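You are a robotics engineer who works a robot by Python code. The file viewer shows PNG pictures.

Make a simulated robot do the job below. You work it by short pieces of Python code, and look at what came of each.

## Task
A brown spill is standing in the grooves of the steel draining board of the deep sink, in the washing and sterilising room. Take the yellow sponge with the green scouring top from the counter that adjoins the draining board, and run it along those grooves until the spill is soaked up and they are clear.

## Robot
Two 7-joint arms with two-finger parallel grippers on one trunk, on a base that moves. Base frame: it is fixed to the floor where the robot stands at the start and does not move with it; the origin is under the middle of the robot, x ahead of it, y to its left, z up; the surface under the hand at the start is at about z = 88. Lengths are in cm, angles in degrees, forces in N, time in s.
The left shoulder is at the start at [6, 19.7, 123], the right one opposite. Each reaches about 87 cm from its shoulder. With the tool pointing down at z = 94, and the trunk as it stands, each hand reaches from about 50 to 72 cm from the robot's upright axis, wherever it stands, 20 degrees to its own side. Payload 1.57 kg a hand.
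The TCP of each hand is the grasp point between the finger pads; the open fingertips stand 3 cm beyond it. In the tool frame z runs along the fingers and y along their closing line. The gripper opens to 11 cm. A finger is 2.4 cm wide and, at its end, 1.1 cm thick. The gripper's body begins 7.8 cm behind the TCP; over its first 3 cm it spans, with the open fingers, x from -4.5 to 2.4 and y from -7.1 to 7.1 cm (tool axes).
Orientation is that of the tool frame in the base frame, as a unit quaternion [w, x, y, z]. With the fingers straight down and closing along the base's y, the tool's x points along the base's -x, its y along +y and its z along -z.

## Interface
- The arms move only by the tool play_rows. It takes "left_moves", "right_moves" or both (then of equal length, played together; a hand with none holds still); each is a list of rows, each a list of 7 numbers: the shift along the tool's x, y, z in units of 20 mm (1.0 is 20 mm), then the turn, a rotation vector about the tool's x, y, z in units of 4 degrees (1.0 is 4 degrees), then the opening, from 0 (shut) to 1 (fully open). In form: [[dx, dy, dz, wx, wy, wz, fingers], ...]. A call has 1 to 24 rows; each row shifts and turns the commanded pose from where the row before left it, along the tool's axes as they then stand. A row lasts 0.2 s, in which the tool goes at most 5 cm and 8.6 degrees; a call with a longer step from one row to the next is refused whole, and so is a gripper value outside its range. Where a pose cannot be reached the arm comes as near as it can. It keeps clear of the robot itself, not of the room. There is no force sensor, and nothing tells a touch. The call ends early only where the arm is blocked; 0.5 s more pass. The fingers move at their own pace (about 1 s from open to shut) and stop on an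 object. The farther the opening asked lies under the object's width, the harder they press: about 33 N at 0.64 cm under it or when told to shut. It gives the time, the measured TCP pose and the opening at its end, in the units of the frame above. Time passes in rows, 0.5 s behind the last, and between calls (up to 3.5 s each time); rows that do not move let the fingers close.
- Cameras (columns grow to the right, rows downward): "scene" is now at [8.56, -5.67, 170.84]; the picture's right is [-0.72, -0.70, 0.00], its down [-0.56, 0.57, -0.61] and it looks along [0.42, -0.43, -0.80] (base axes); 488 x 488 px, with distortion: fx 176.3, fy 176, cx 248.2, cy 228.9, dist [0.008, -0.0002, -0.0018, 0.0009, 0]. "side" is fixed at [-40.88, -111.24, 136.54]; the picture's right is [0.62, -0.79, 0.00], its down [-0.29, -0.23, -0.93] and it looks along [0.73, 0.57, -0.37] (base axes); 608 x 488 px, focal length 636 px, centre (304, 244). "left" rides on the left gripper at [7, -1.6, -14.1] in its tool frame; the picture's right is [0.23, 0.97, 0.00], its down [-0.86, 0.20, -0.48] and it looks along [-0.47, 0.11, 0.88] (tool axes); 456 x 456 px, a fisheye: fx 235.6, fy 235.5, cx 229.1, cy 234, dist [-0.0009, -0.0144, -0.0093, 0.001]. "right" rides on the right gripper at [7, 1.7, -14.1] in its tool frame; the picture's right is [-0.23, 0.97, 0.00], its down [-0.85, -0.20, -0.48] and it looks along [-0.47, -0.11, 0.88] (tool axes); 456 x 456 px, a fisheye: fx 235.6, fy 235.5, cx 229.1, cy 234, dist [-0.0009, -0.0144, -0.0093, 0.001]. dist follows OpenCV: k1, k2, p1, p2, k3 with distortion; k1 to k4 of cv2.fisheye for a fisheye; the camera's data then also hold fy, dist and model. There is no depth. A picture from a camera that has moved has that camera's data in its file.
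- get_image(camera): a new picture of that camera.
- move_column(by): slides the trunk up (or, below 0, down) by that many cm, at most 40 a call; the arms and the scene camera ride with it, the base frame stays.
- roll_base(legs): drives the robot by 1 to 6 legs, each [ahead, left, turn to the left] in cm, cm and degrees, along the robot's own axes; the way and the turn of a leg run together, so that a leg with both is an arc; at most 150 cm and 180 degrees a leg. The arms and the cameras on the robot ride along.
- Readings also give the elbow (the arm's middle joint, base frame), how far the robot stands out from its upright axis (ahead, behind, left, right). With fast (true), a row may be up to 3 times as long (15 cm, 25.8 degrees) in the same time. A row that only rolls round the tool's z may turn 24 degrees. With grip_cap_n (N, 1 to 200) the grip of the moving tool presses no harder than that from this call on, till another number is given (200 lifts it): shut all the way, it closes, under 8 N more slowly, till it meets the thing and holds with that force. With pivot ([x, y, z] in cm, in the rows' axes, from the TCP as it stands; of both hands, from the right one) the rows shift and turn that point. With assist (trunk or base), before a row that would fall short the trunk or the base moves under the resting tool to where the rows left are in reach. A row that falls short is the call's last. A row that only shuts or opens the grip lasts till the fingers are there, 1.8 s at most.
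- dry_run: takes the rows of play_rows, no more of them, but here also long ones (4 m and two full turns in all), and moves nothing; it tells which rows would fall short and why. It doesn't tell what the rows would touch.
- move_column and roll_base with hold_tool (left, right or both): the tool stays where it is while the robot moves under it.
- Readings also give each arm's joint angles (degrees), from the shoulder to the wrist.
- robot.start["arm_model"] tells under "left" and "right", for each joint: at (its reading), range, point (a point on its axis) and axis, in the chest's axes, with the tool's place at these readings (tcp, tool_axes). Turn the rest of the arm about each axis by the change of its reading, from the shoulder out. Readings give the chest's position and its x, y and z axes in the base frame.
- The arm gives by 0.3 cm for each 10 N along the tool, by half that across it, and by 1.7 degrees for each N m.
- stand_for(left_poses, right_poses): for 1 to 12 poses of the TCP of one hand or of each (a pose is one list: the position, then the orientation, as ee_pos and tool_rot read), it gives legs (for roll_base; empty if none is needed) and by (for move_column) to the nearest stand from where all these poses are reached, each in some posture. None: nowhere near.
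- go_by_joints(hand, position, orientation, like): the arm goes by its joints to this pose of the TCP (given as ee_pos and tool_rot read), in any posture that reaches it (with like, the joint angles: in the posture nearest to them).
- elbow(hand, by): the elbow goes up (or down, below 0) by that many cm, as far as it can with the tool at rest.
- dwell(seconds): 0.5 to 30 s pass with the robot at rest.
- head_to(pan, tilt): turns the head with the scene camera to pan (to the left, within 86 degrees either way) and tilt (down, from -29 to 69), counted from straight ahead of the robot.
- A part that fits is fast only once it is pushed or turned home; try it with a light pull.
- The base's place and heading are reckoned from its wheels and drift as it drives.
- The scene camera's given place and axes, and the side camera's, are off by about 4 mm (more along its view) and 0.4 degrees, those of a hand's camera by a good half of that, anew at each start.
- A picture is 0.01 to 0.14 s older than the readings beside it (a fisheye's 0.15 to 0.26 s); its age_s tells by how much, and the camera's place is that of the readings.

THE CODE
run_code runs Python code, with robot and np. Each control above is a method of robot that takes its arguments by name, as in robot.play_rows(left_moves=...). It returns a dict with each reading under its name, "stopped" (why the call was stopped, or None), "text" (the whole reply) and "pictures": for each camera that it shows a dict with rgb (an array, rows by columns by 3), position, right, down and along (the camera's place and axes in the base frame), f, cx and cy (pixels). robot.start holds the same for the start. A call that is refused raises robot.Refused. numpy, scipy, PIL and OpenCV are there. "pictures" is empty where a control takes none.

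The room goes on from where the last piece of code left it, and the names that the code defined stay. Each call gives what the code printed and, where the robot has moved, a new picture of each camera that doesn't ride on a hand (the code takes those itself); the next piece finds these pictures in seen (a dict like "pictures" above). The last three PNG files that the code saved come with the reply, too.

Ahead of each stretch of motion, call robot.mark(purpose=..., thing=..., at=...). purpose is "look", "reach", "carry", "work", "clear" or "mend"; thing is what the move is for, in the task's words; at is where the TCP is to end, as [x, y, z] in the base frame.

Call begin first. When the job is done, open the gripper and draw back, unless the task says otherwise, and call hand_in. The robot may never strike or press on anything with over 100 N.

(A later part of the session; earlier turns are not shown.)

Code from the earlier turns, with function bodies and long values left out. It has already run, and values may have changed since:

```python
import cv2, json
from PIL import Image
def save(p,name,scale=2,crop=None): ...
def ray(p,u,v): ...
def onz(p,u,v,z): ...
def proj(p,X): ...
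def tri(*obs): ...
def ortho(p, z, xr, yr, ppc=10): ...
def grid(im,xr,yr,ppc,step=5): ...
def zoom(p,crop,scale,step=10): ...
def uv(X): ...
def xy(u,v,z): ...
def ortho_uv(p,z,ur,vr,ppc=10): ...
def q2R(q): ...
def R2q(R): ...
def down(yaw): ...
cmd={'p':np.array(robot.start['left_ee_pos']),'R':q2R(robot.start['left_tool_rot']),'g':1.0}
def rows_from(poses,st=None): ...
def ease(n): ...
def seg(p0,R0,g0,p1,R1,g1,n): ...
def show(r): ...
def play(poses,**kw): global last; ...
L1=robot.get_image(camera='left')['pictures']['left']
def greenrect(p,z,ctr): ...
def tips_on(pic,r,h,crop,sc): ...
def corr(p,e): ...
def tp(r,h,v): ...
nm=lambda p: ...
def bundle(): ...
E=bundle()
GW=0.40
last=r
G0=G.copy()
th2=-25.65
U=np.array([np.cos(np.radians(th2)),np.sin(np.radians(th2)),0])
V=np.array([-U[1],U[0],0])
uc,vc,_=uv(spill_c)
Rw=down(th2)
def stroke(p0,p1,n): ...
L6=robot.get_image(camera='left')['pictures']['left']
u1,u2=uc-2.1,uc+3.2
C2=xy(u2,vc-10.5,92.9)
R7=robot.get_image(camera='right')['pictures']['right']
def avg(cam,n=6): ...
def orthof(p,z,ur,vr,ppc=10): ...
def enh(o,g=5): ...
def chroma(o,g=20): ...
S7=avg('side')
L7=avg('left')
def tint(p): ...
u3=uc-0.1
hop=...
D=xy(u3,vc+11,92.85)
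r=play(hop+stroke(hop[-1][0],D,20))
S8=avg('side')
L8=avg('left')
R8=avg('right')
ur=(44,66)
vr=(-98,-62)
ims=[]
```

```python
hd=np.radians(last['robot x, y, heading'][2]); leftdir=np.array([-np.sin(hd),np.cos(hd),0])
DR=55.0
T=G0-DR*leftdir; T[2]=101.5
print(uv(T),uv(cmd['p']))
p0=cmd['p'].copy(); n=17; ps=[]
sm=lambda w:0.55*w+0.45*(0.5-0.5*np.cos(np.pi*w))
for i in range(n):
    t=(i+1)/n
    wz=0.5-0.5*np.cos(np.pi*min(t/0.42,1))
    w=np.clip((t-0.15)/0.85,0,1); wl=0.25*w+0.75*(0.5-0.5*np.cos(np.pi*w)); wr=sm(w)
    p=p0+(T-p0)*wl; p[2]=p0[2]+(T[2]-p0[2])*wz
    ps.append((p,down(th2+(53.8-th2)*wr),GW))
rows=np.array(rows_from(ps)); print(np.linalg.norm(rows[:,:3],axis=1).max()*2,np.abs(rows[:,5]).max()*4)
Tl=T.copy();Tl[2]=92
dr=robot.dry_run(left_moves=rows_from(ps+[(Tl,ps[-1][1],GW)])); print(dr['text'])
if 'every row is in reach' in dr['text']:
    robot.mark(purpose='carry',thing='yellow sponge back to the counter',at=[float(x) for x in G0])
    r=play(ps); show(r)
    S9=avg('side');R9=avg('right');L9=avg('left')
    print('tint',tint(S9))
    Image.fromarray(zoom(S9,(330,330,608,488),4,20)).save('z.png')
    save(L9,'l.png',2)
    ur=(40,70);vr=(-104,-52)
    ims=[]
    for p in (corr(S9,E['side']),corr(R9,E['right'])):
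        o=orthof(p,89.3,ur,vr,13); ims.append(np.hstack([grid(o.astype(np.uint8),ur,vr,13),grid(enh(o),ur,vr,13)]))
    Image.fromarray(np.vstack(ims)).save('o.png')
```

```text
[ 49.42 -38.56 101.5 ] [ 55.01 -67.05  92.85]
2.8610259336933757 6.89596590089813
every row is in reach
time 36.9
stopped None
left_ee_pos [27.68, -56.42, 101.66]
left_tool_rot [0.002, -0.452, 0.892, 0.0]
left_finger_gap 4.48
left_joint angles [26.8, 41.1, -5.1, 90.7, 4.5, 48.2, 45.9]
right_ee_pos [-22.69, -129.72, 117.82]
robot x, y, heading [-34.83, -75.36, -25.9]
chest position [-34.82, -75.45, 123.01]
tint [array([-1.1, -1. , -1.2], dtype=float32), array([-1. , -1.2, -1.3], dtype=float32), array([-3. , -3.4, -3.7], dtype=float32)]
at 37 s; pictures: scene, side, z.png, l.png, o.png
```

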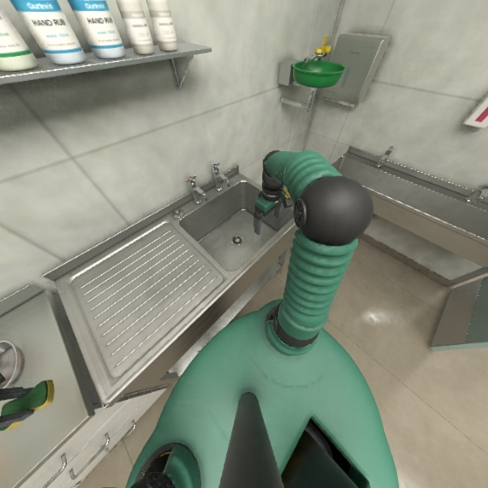

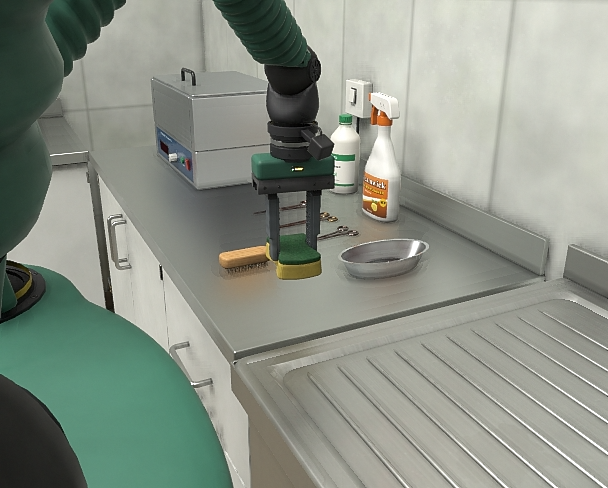

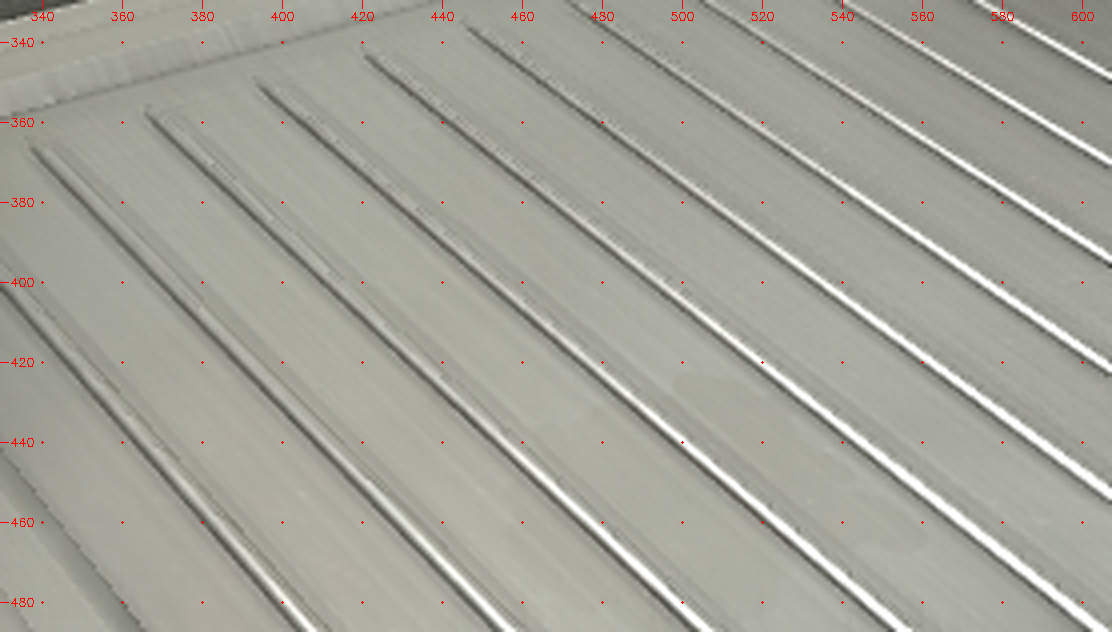

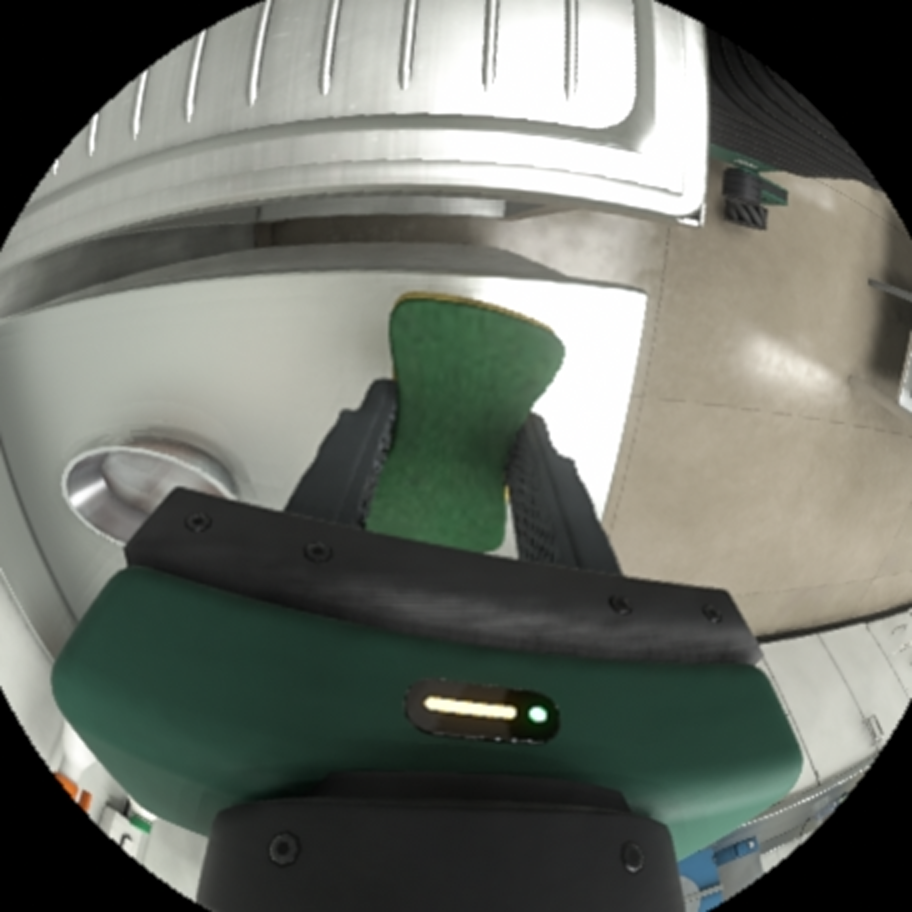

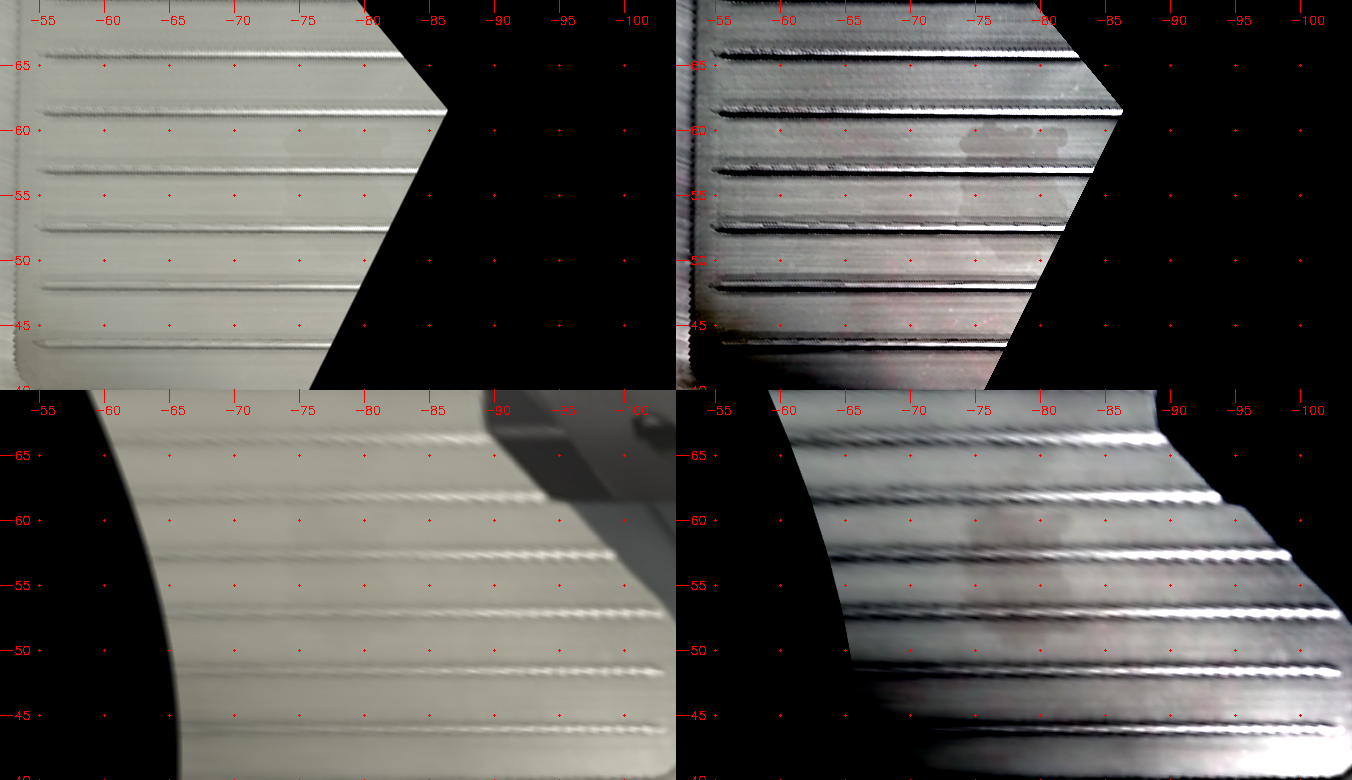

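```python
robot.mark(purpose='carry',thing='yellow sponge back to the counter',at=[float(x) for x in G0])
r=robot.roll_base(legs=[[0,DR,0]]); last=r; show(r)
L10=robot.get_image(camera='left')['pictures']['left']
save(L10,'l.png',2)
ur=(35,80);vr=(-5,35)
Image.fromarray(np.hstack([grid(ortho_uv(corr(p,E['left']),88,ur,vr,15),ur,vr,15) for p in (L1,L10)])).save('o.png')
print(uv(r['left_ee_pos']),uv(G0))
```

```text
time 40.2
stopped None
left_ee_pos [51.84, -6.6, 101.69]
left_tool_rot [0.003, -0.451, 0.892, 0.001]
left_finger_gap 4.48
left_joint angles [26.7, 41.0, -5.1, 90.9, 4.4, 48.1, 46.0]
right_ee_pos [1.45, -80.25, 117.76]
robot x, y, heading [-10.69, -25.68, -25.8]
chest position [-10.6, -25.78, 122.88]
[ 49.59  16.49 101.69] [49.66 16.44 92.  ]
at 40 s; pictures: scene, side, l.png, o.png
```

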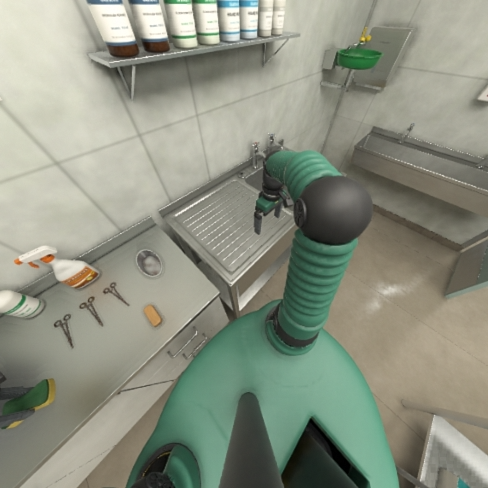

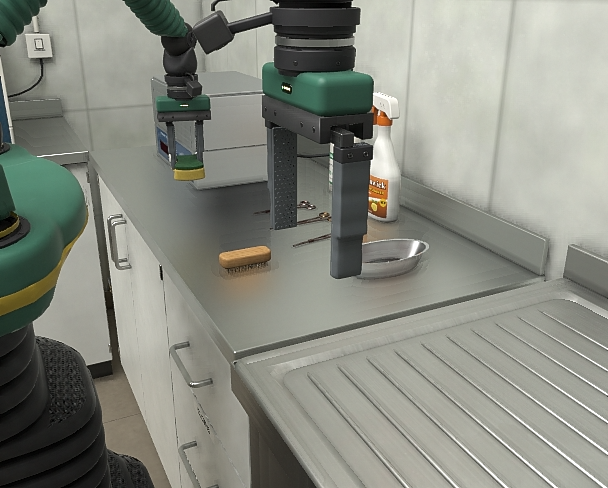

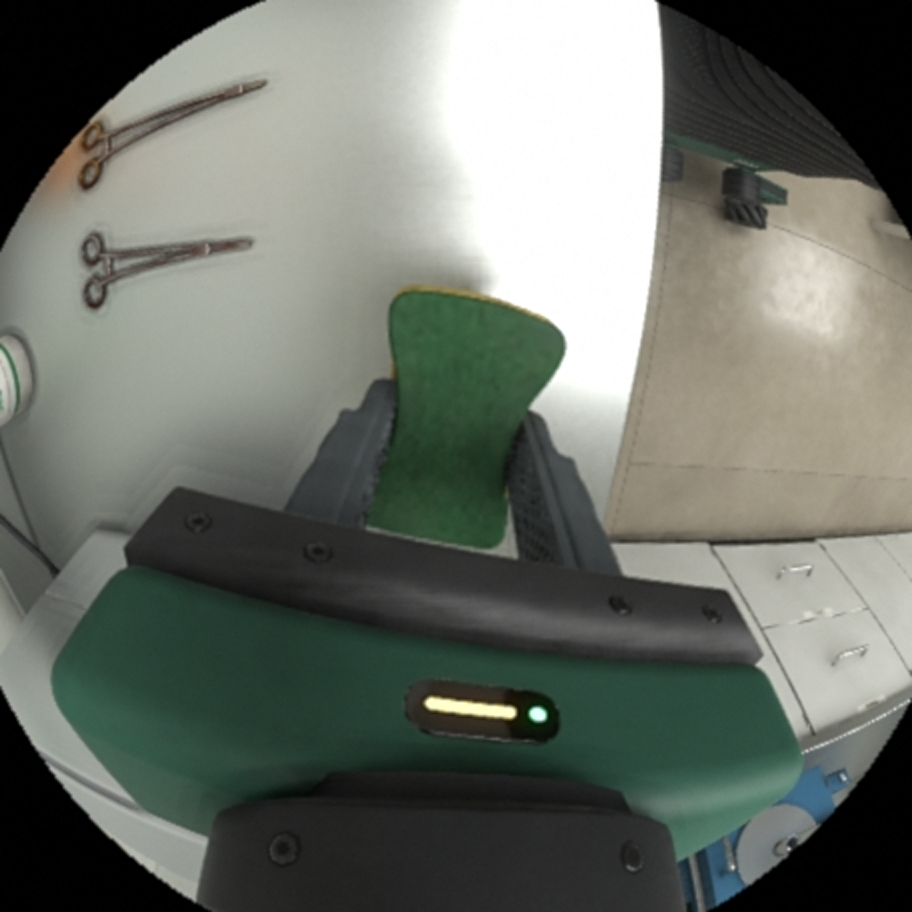

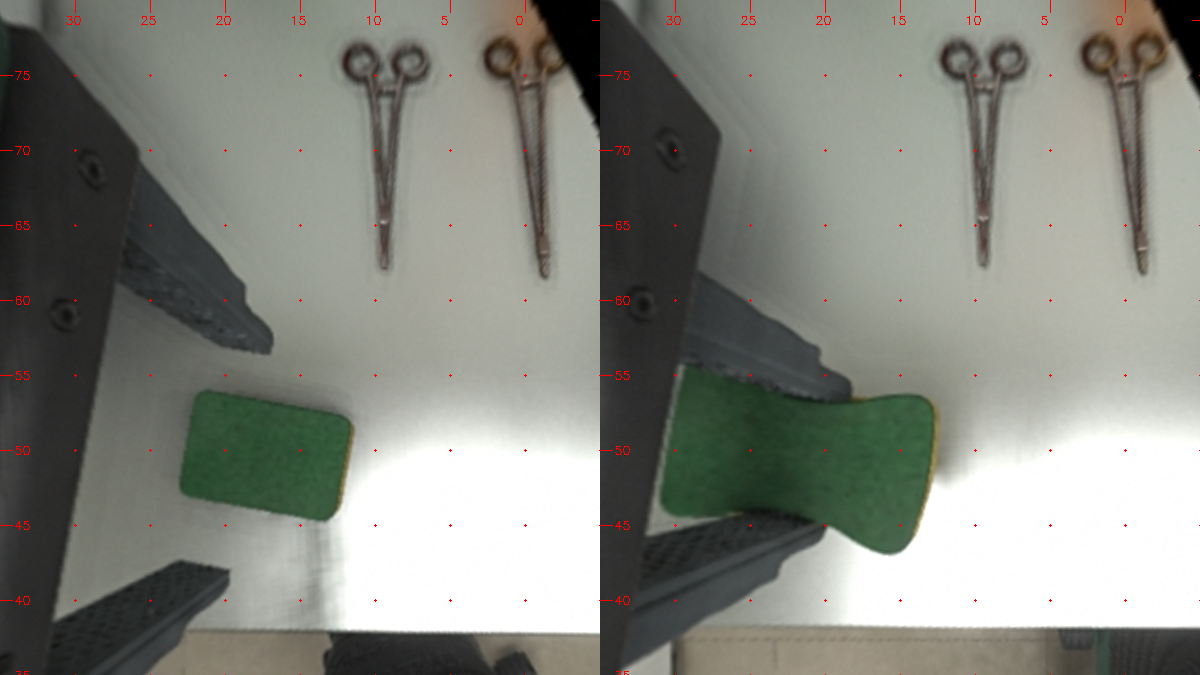

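```python
cmd['p']=np.array(last['left_ee_pos']);cmd['R']=q2R(last['left_tool_rot'])
P=G0.copy();P[2]=92.0; Rp=cmd['R']
robot.mark(purpose='carry',thing='yellow sponge back to the counter',at=[float(x) for x in P])
r=play(seg(cmd['p'],cmd['R'],GW,P,Rp,GW,8)); show(r)
Hh=P-5*U; Hh[2]=110
robot.mark(purpose='clear',thing='yellow sponge',at=[float(x) for x in Hh])
ps=[(P,Rp,0.85)]
for s in ease(9):
    p=P+(Hh-P)*np.clip((s-0.25)/0.75,0,1)**1.5; p[2]=P[2]+(Hh[2]-P[2])*s
    ps.append((p,Rp,0.85+0.15*s))
r=play(ps); show(r)
L11=robot.get_image(camera='left')['pictures']['left']
save(L11,'l.png',2)
S11=avg('side');R11=avg('right')
print(tint(S11), greenrect(corr(L11,E['left']),91,(49.6,16.4)), greenrect(corr(L1,E['left']),91,(49.6,16.4)))
save(R11,'r.png',2)
ur=(40,70);vr=(-104,-52)
ims=[]
for p in (corr(S11,E['side']),corr(R11,E['right'])):
    o=orthof(p,89.3,ur,vr,13); ims.append(np.hstack([grid(o.astype(np.uint8),ur,vr,13),grid(enh(o),ur,vr,13)]))
Image.fromarray(np.vstack(ims)).save('o.png')
```

```text
time 42.2
stopped None
left_ee_pos [51.79, -6.77, 92.1]
left_tool_rot [0.002, -0.451, 0.892, 0.0]
left_finger_gap 4.51
left_joint angles [27.0, 52.8, -4.5, 89.8, 5.8, 37.3, 45.2]
right_ee_pos [1.49, -79.98, 117.8]
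robot x, y, heading [-10.68, -25.67, -25.8]
chest position [-10.39, -25.63, 122.88]
time 45.1
stopped None
left_ee_pos [47.58, -4.49, 110.23]
left_tool_rot [0.001, -0.451, 0.892, 0.0]
left_finger_gap 10.84
left_joint angles [27.6, 26.3, -7.7, 98.5, 4.1, 55.3, 42.6]
right_ee_pos [1.57, -80.0, 117.74]
robot x, y, heading [-10.68, -25.67, -25.8]
chest position [-10.35, -25.61, 122.87]
[array([0.3, 0.6, 0.6], dtype=float32), array([0.3, 0.4, 0.4], dtype=float32), array([-1.5, -1.4, -1.7], dtype=float32)] (((49.59934616088867, 16.58418846130371), (9.256742477416992, 6.318066596984863), 79.22855377197266), 56.70111111111111) (((49.64781188964844, 16.436294555664062), (9.279772758483887, 6.330007553100586), 79.33966064453125), 57.33888888888889)
at 45 s; pictures: scene, side, l.png, r.png, o.png
```

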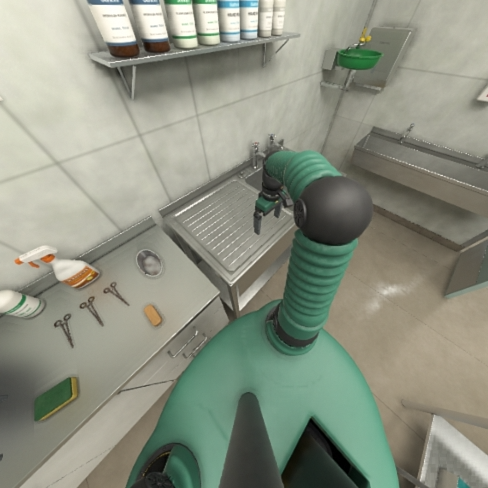

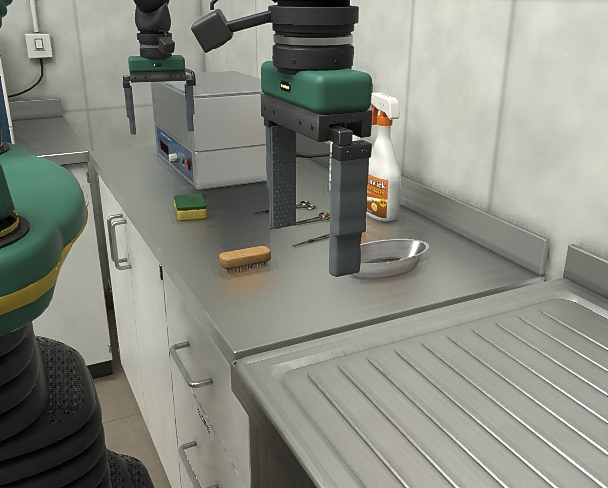

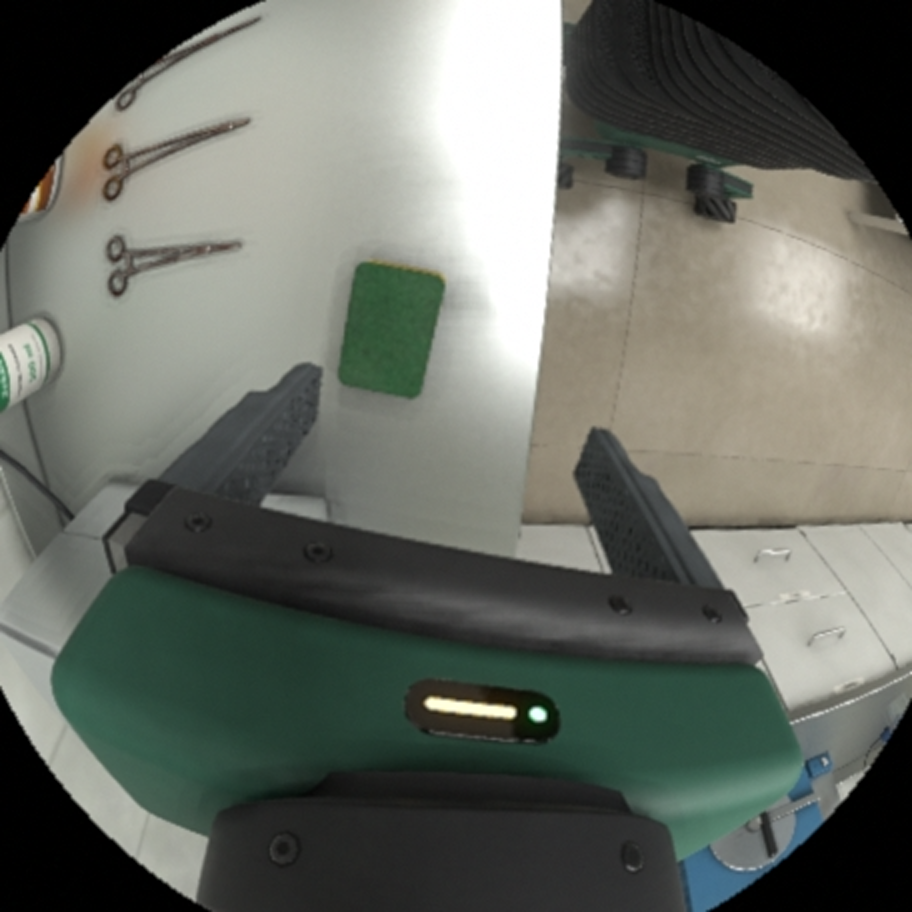

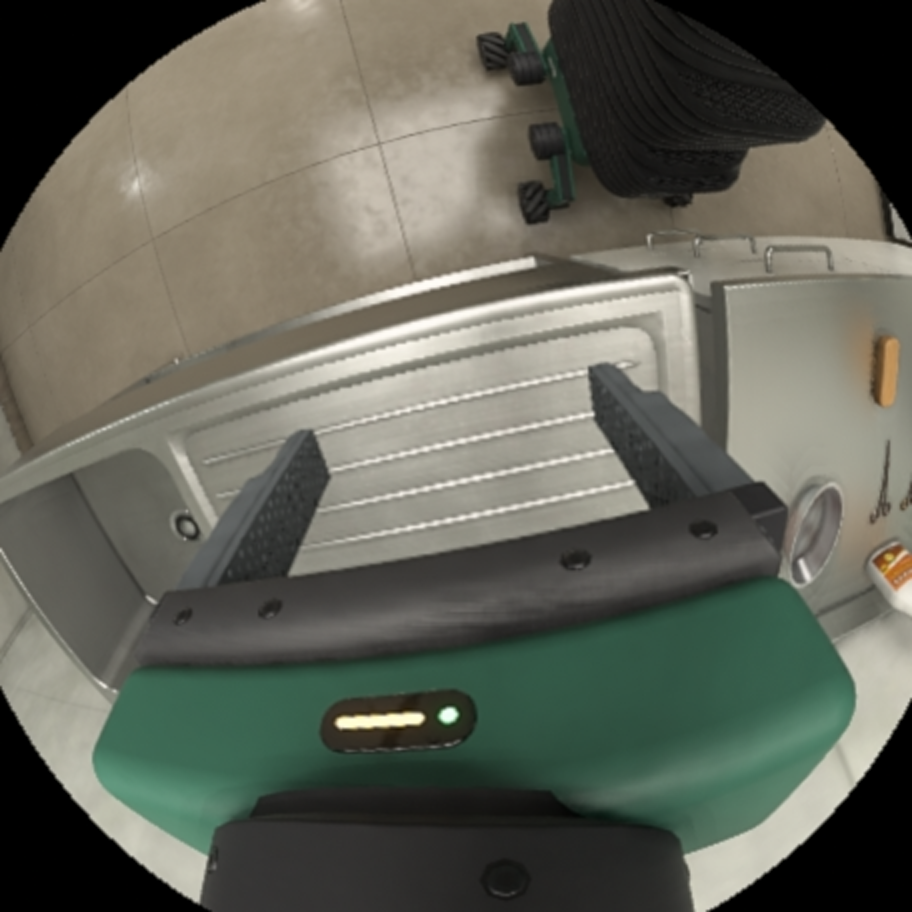

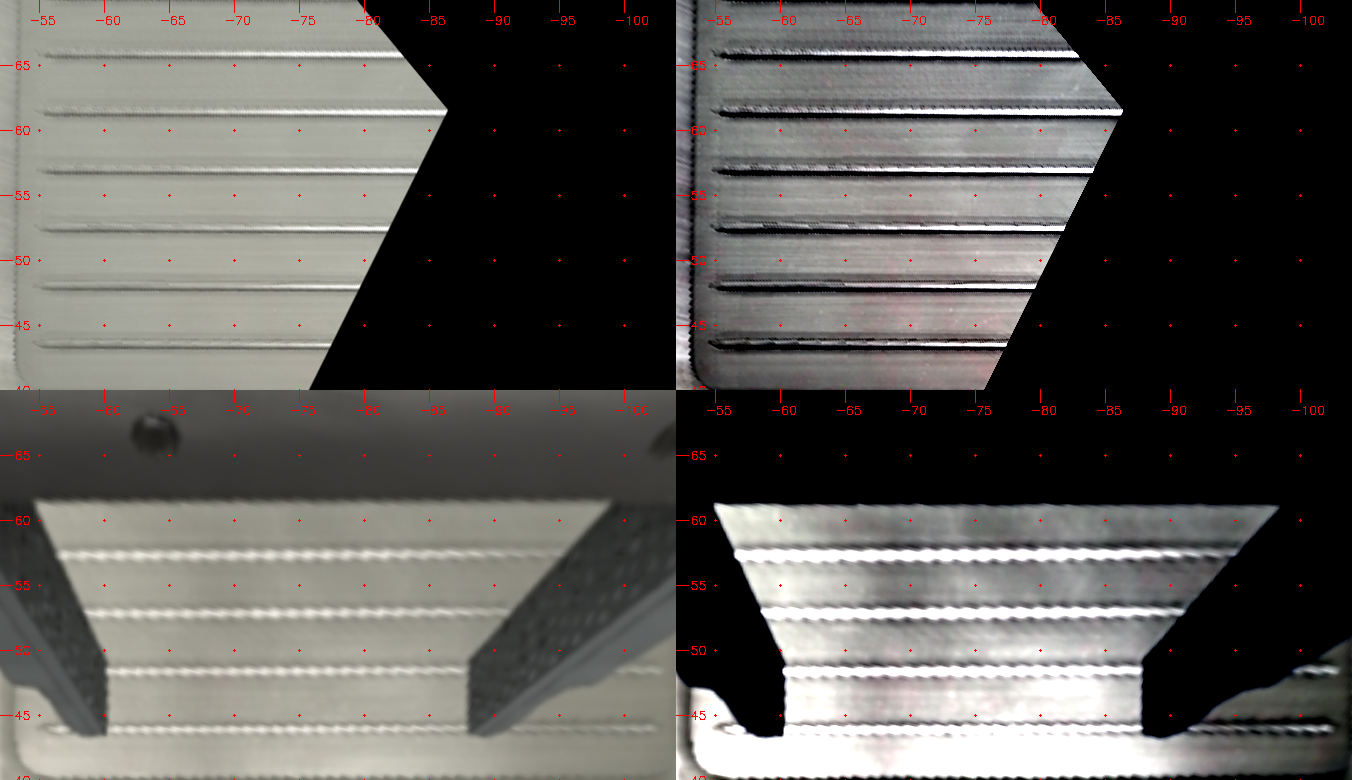

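Request:
hand_in()

```text
Handed in.
```

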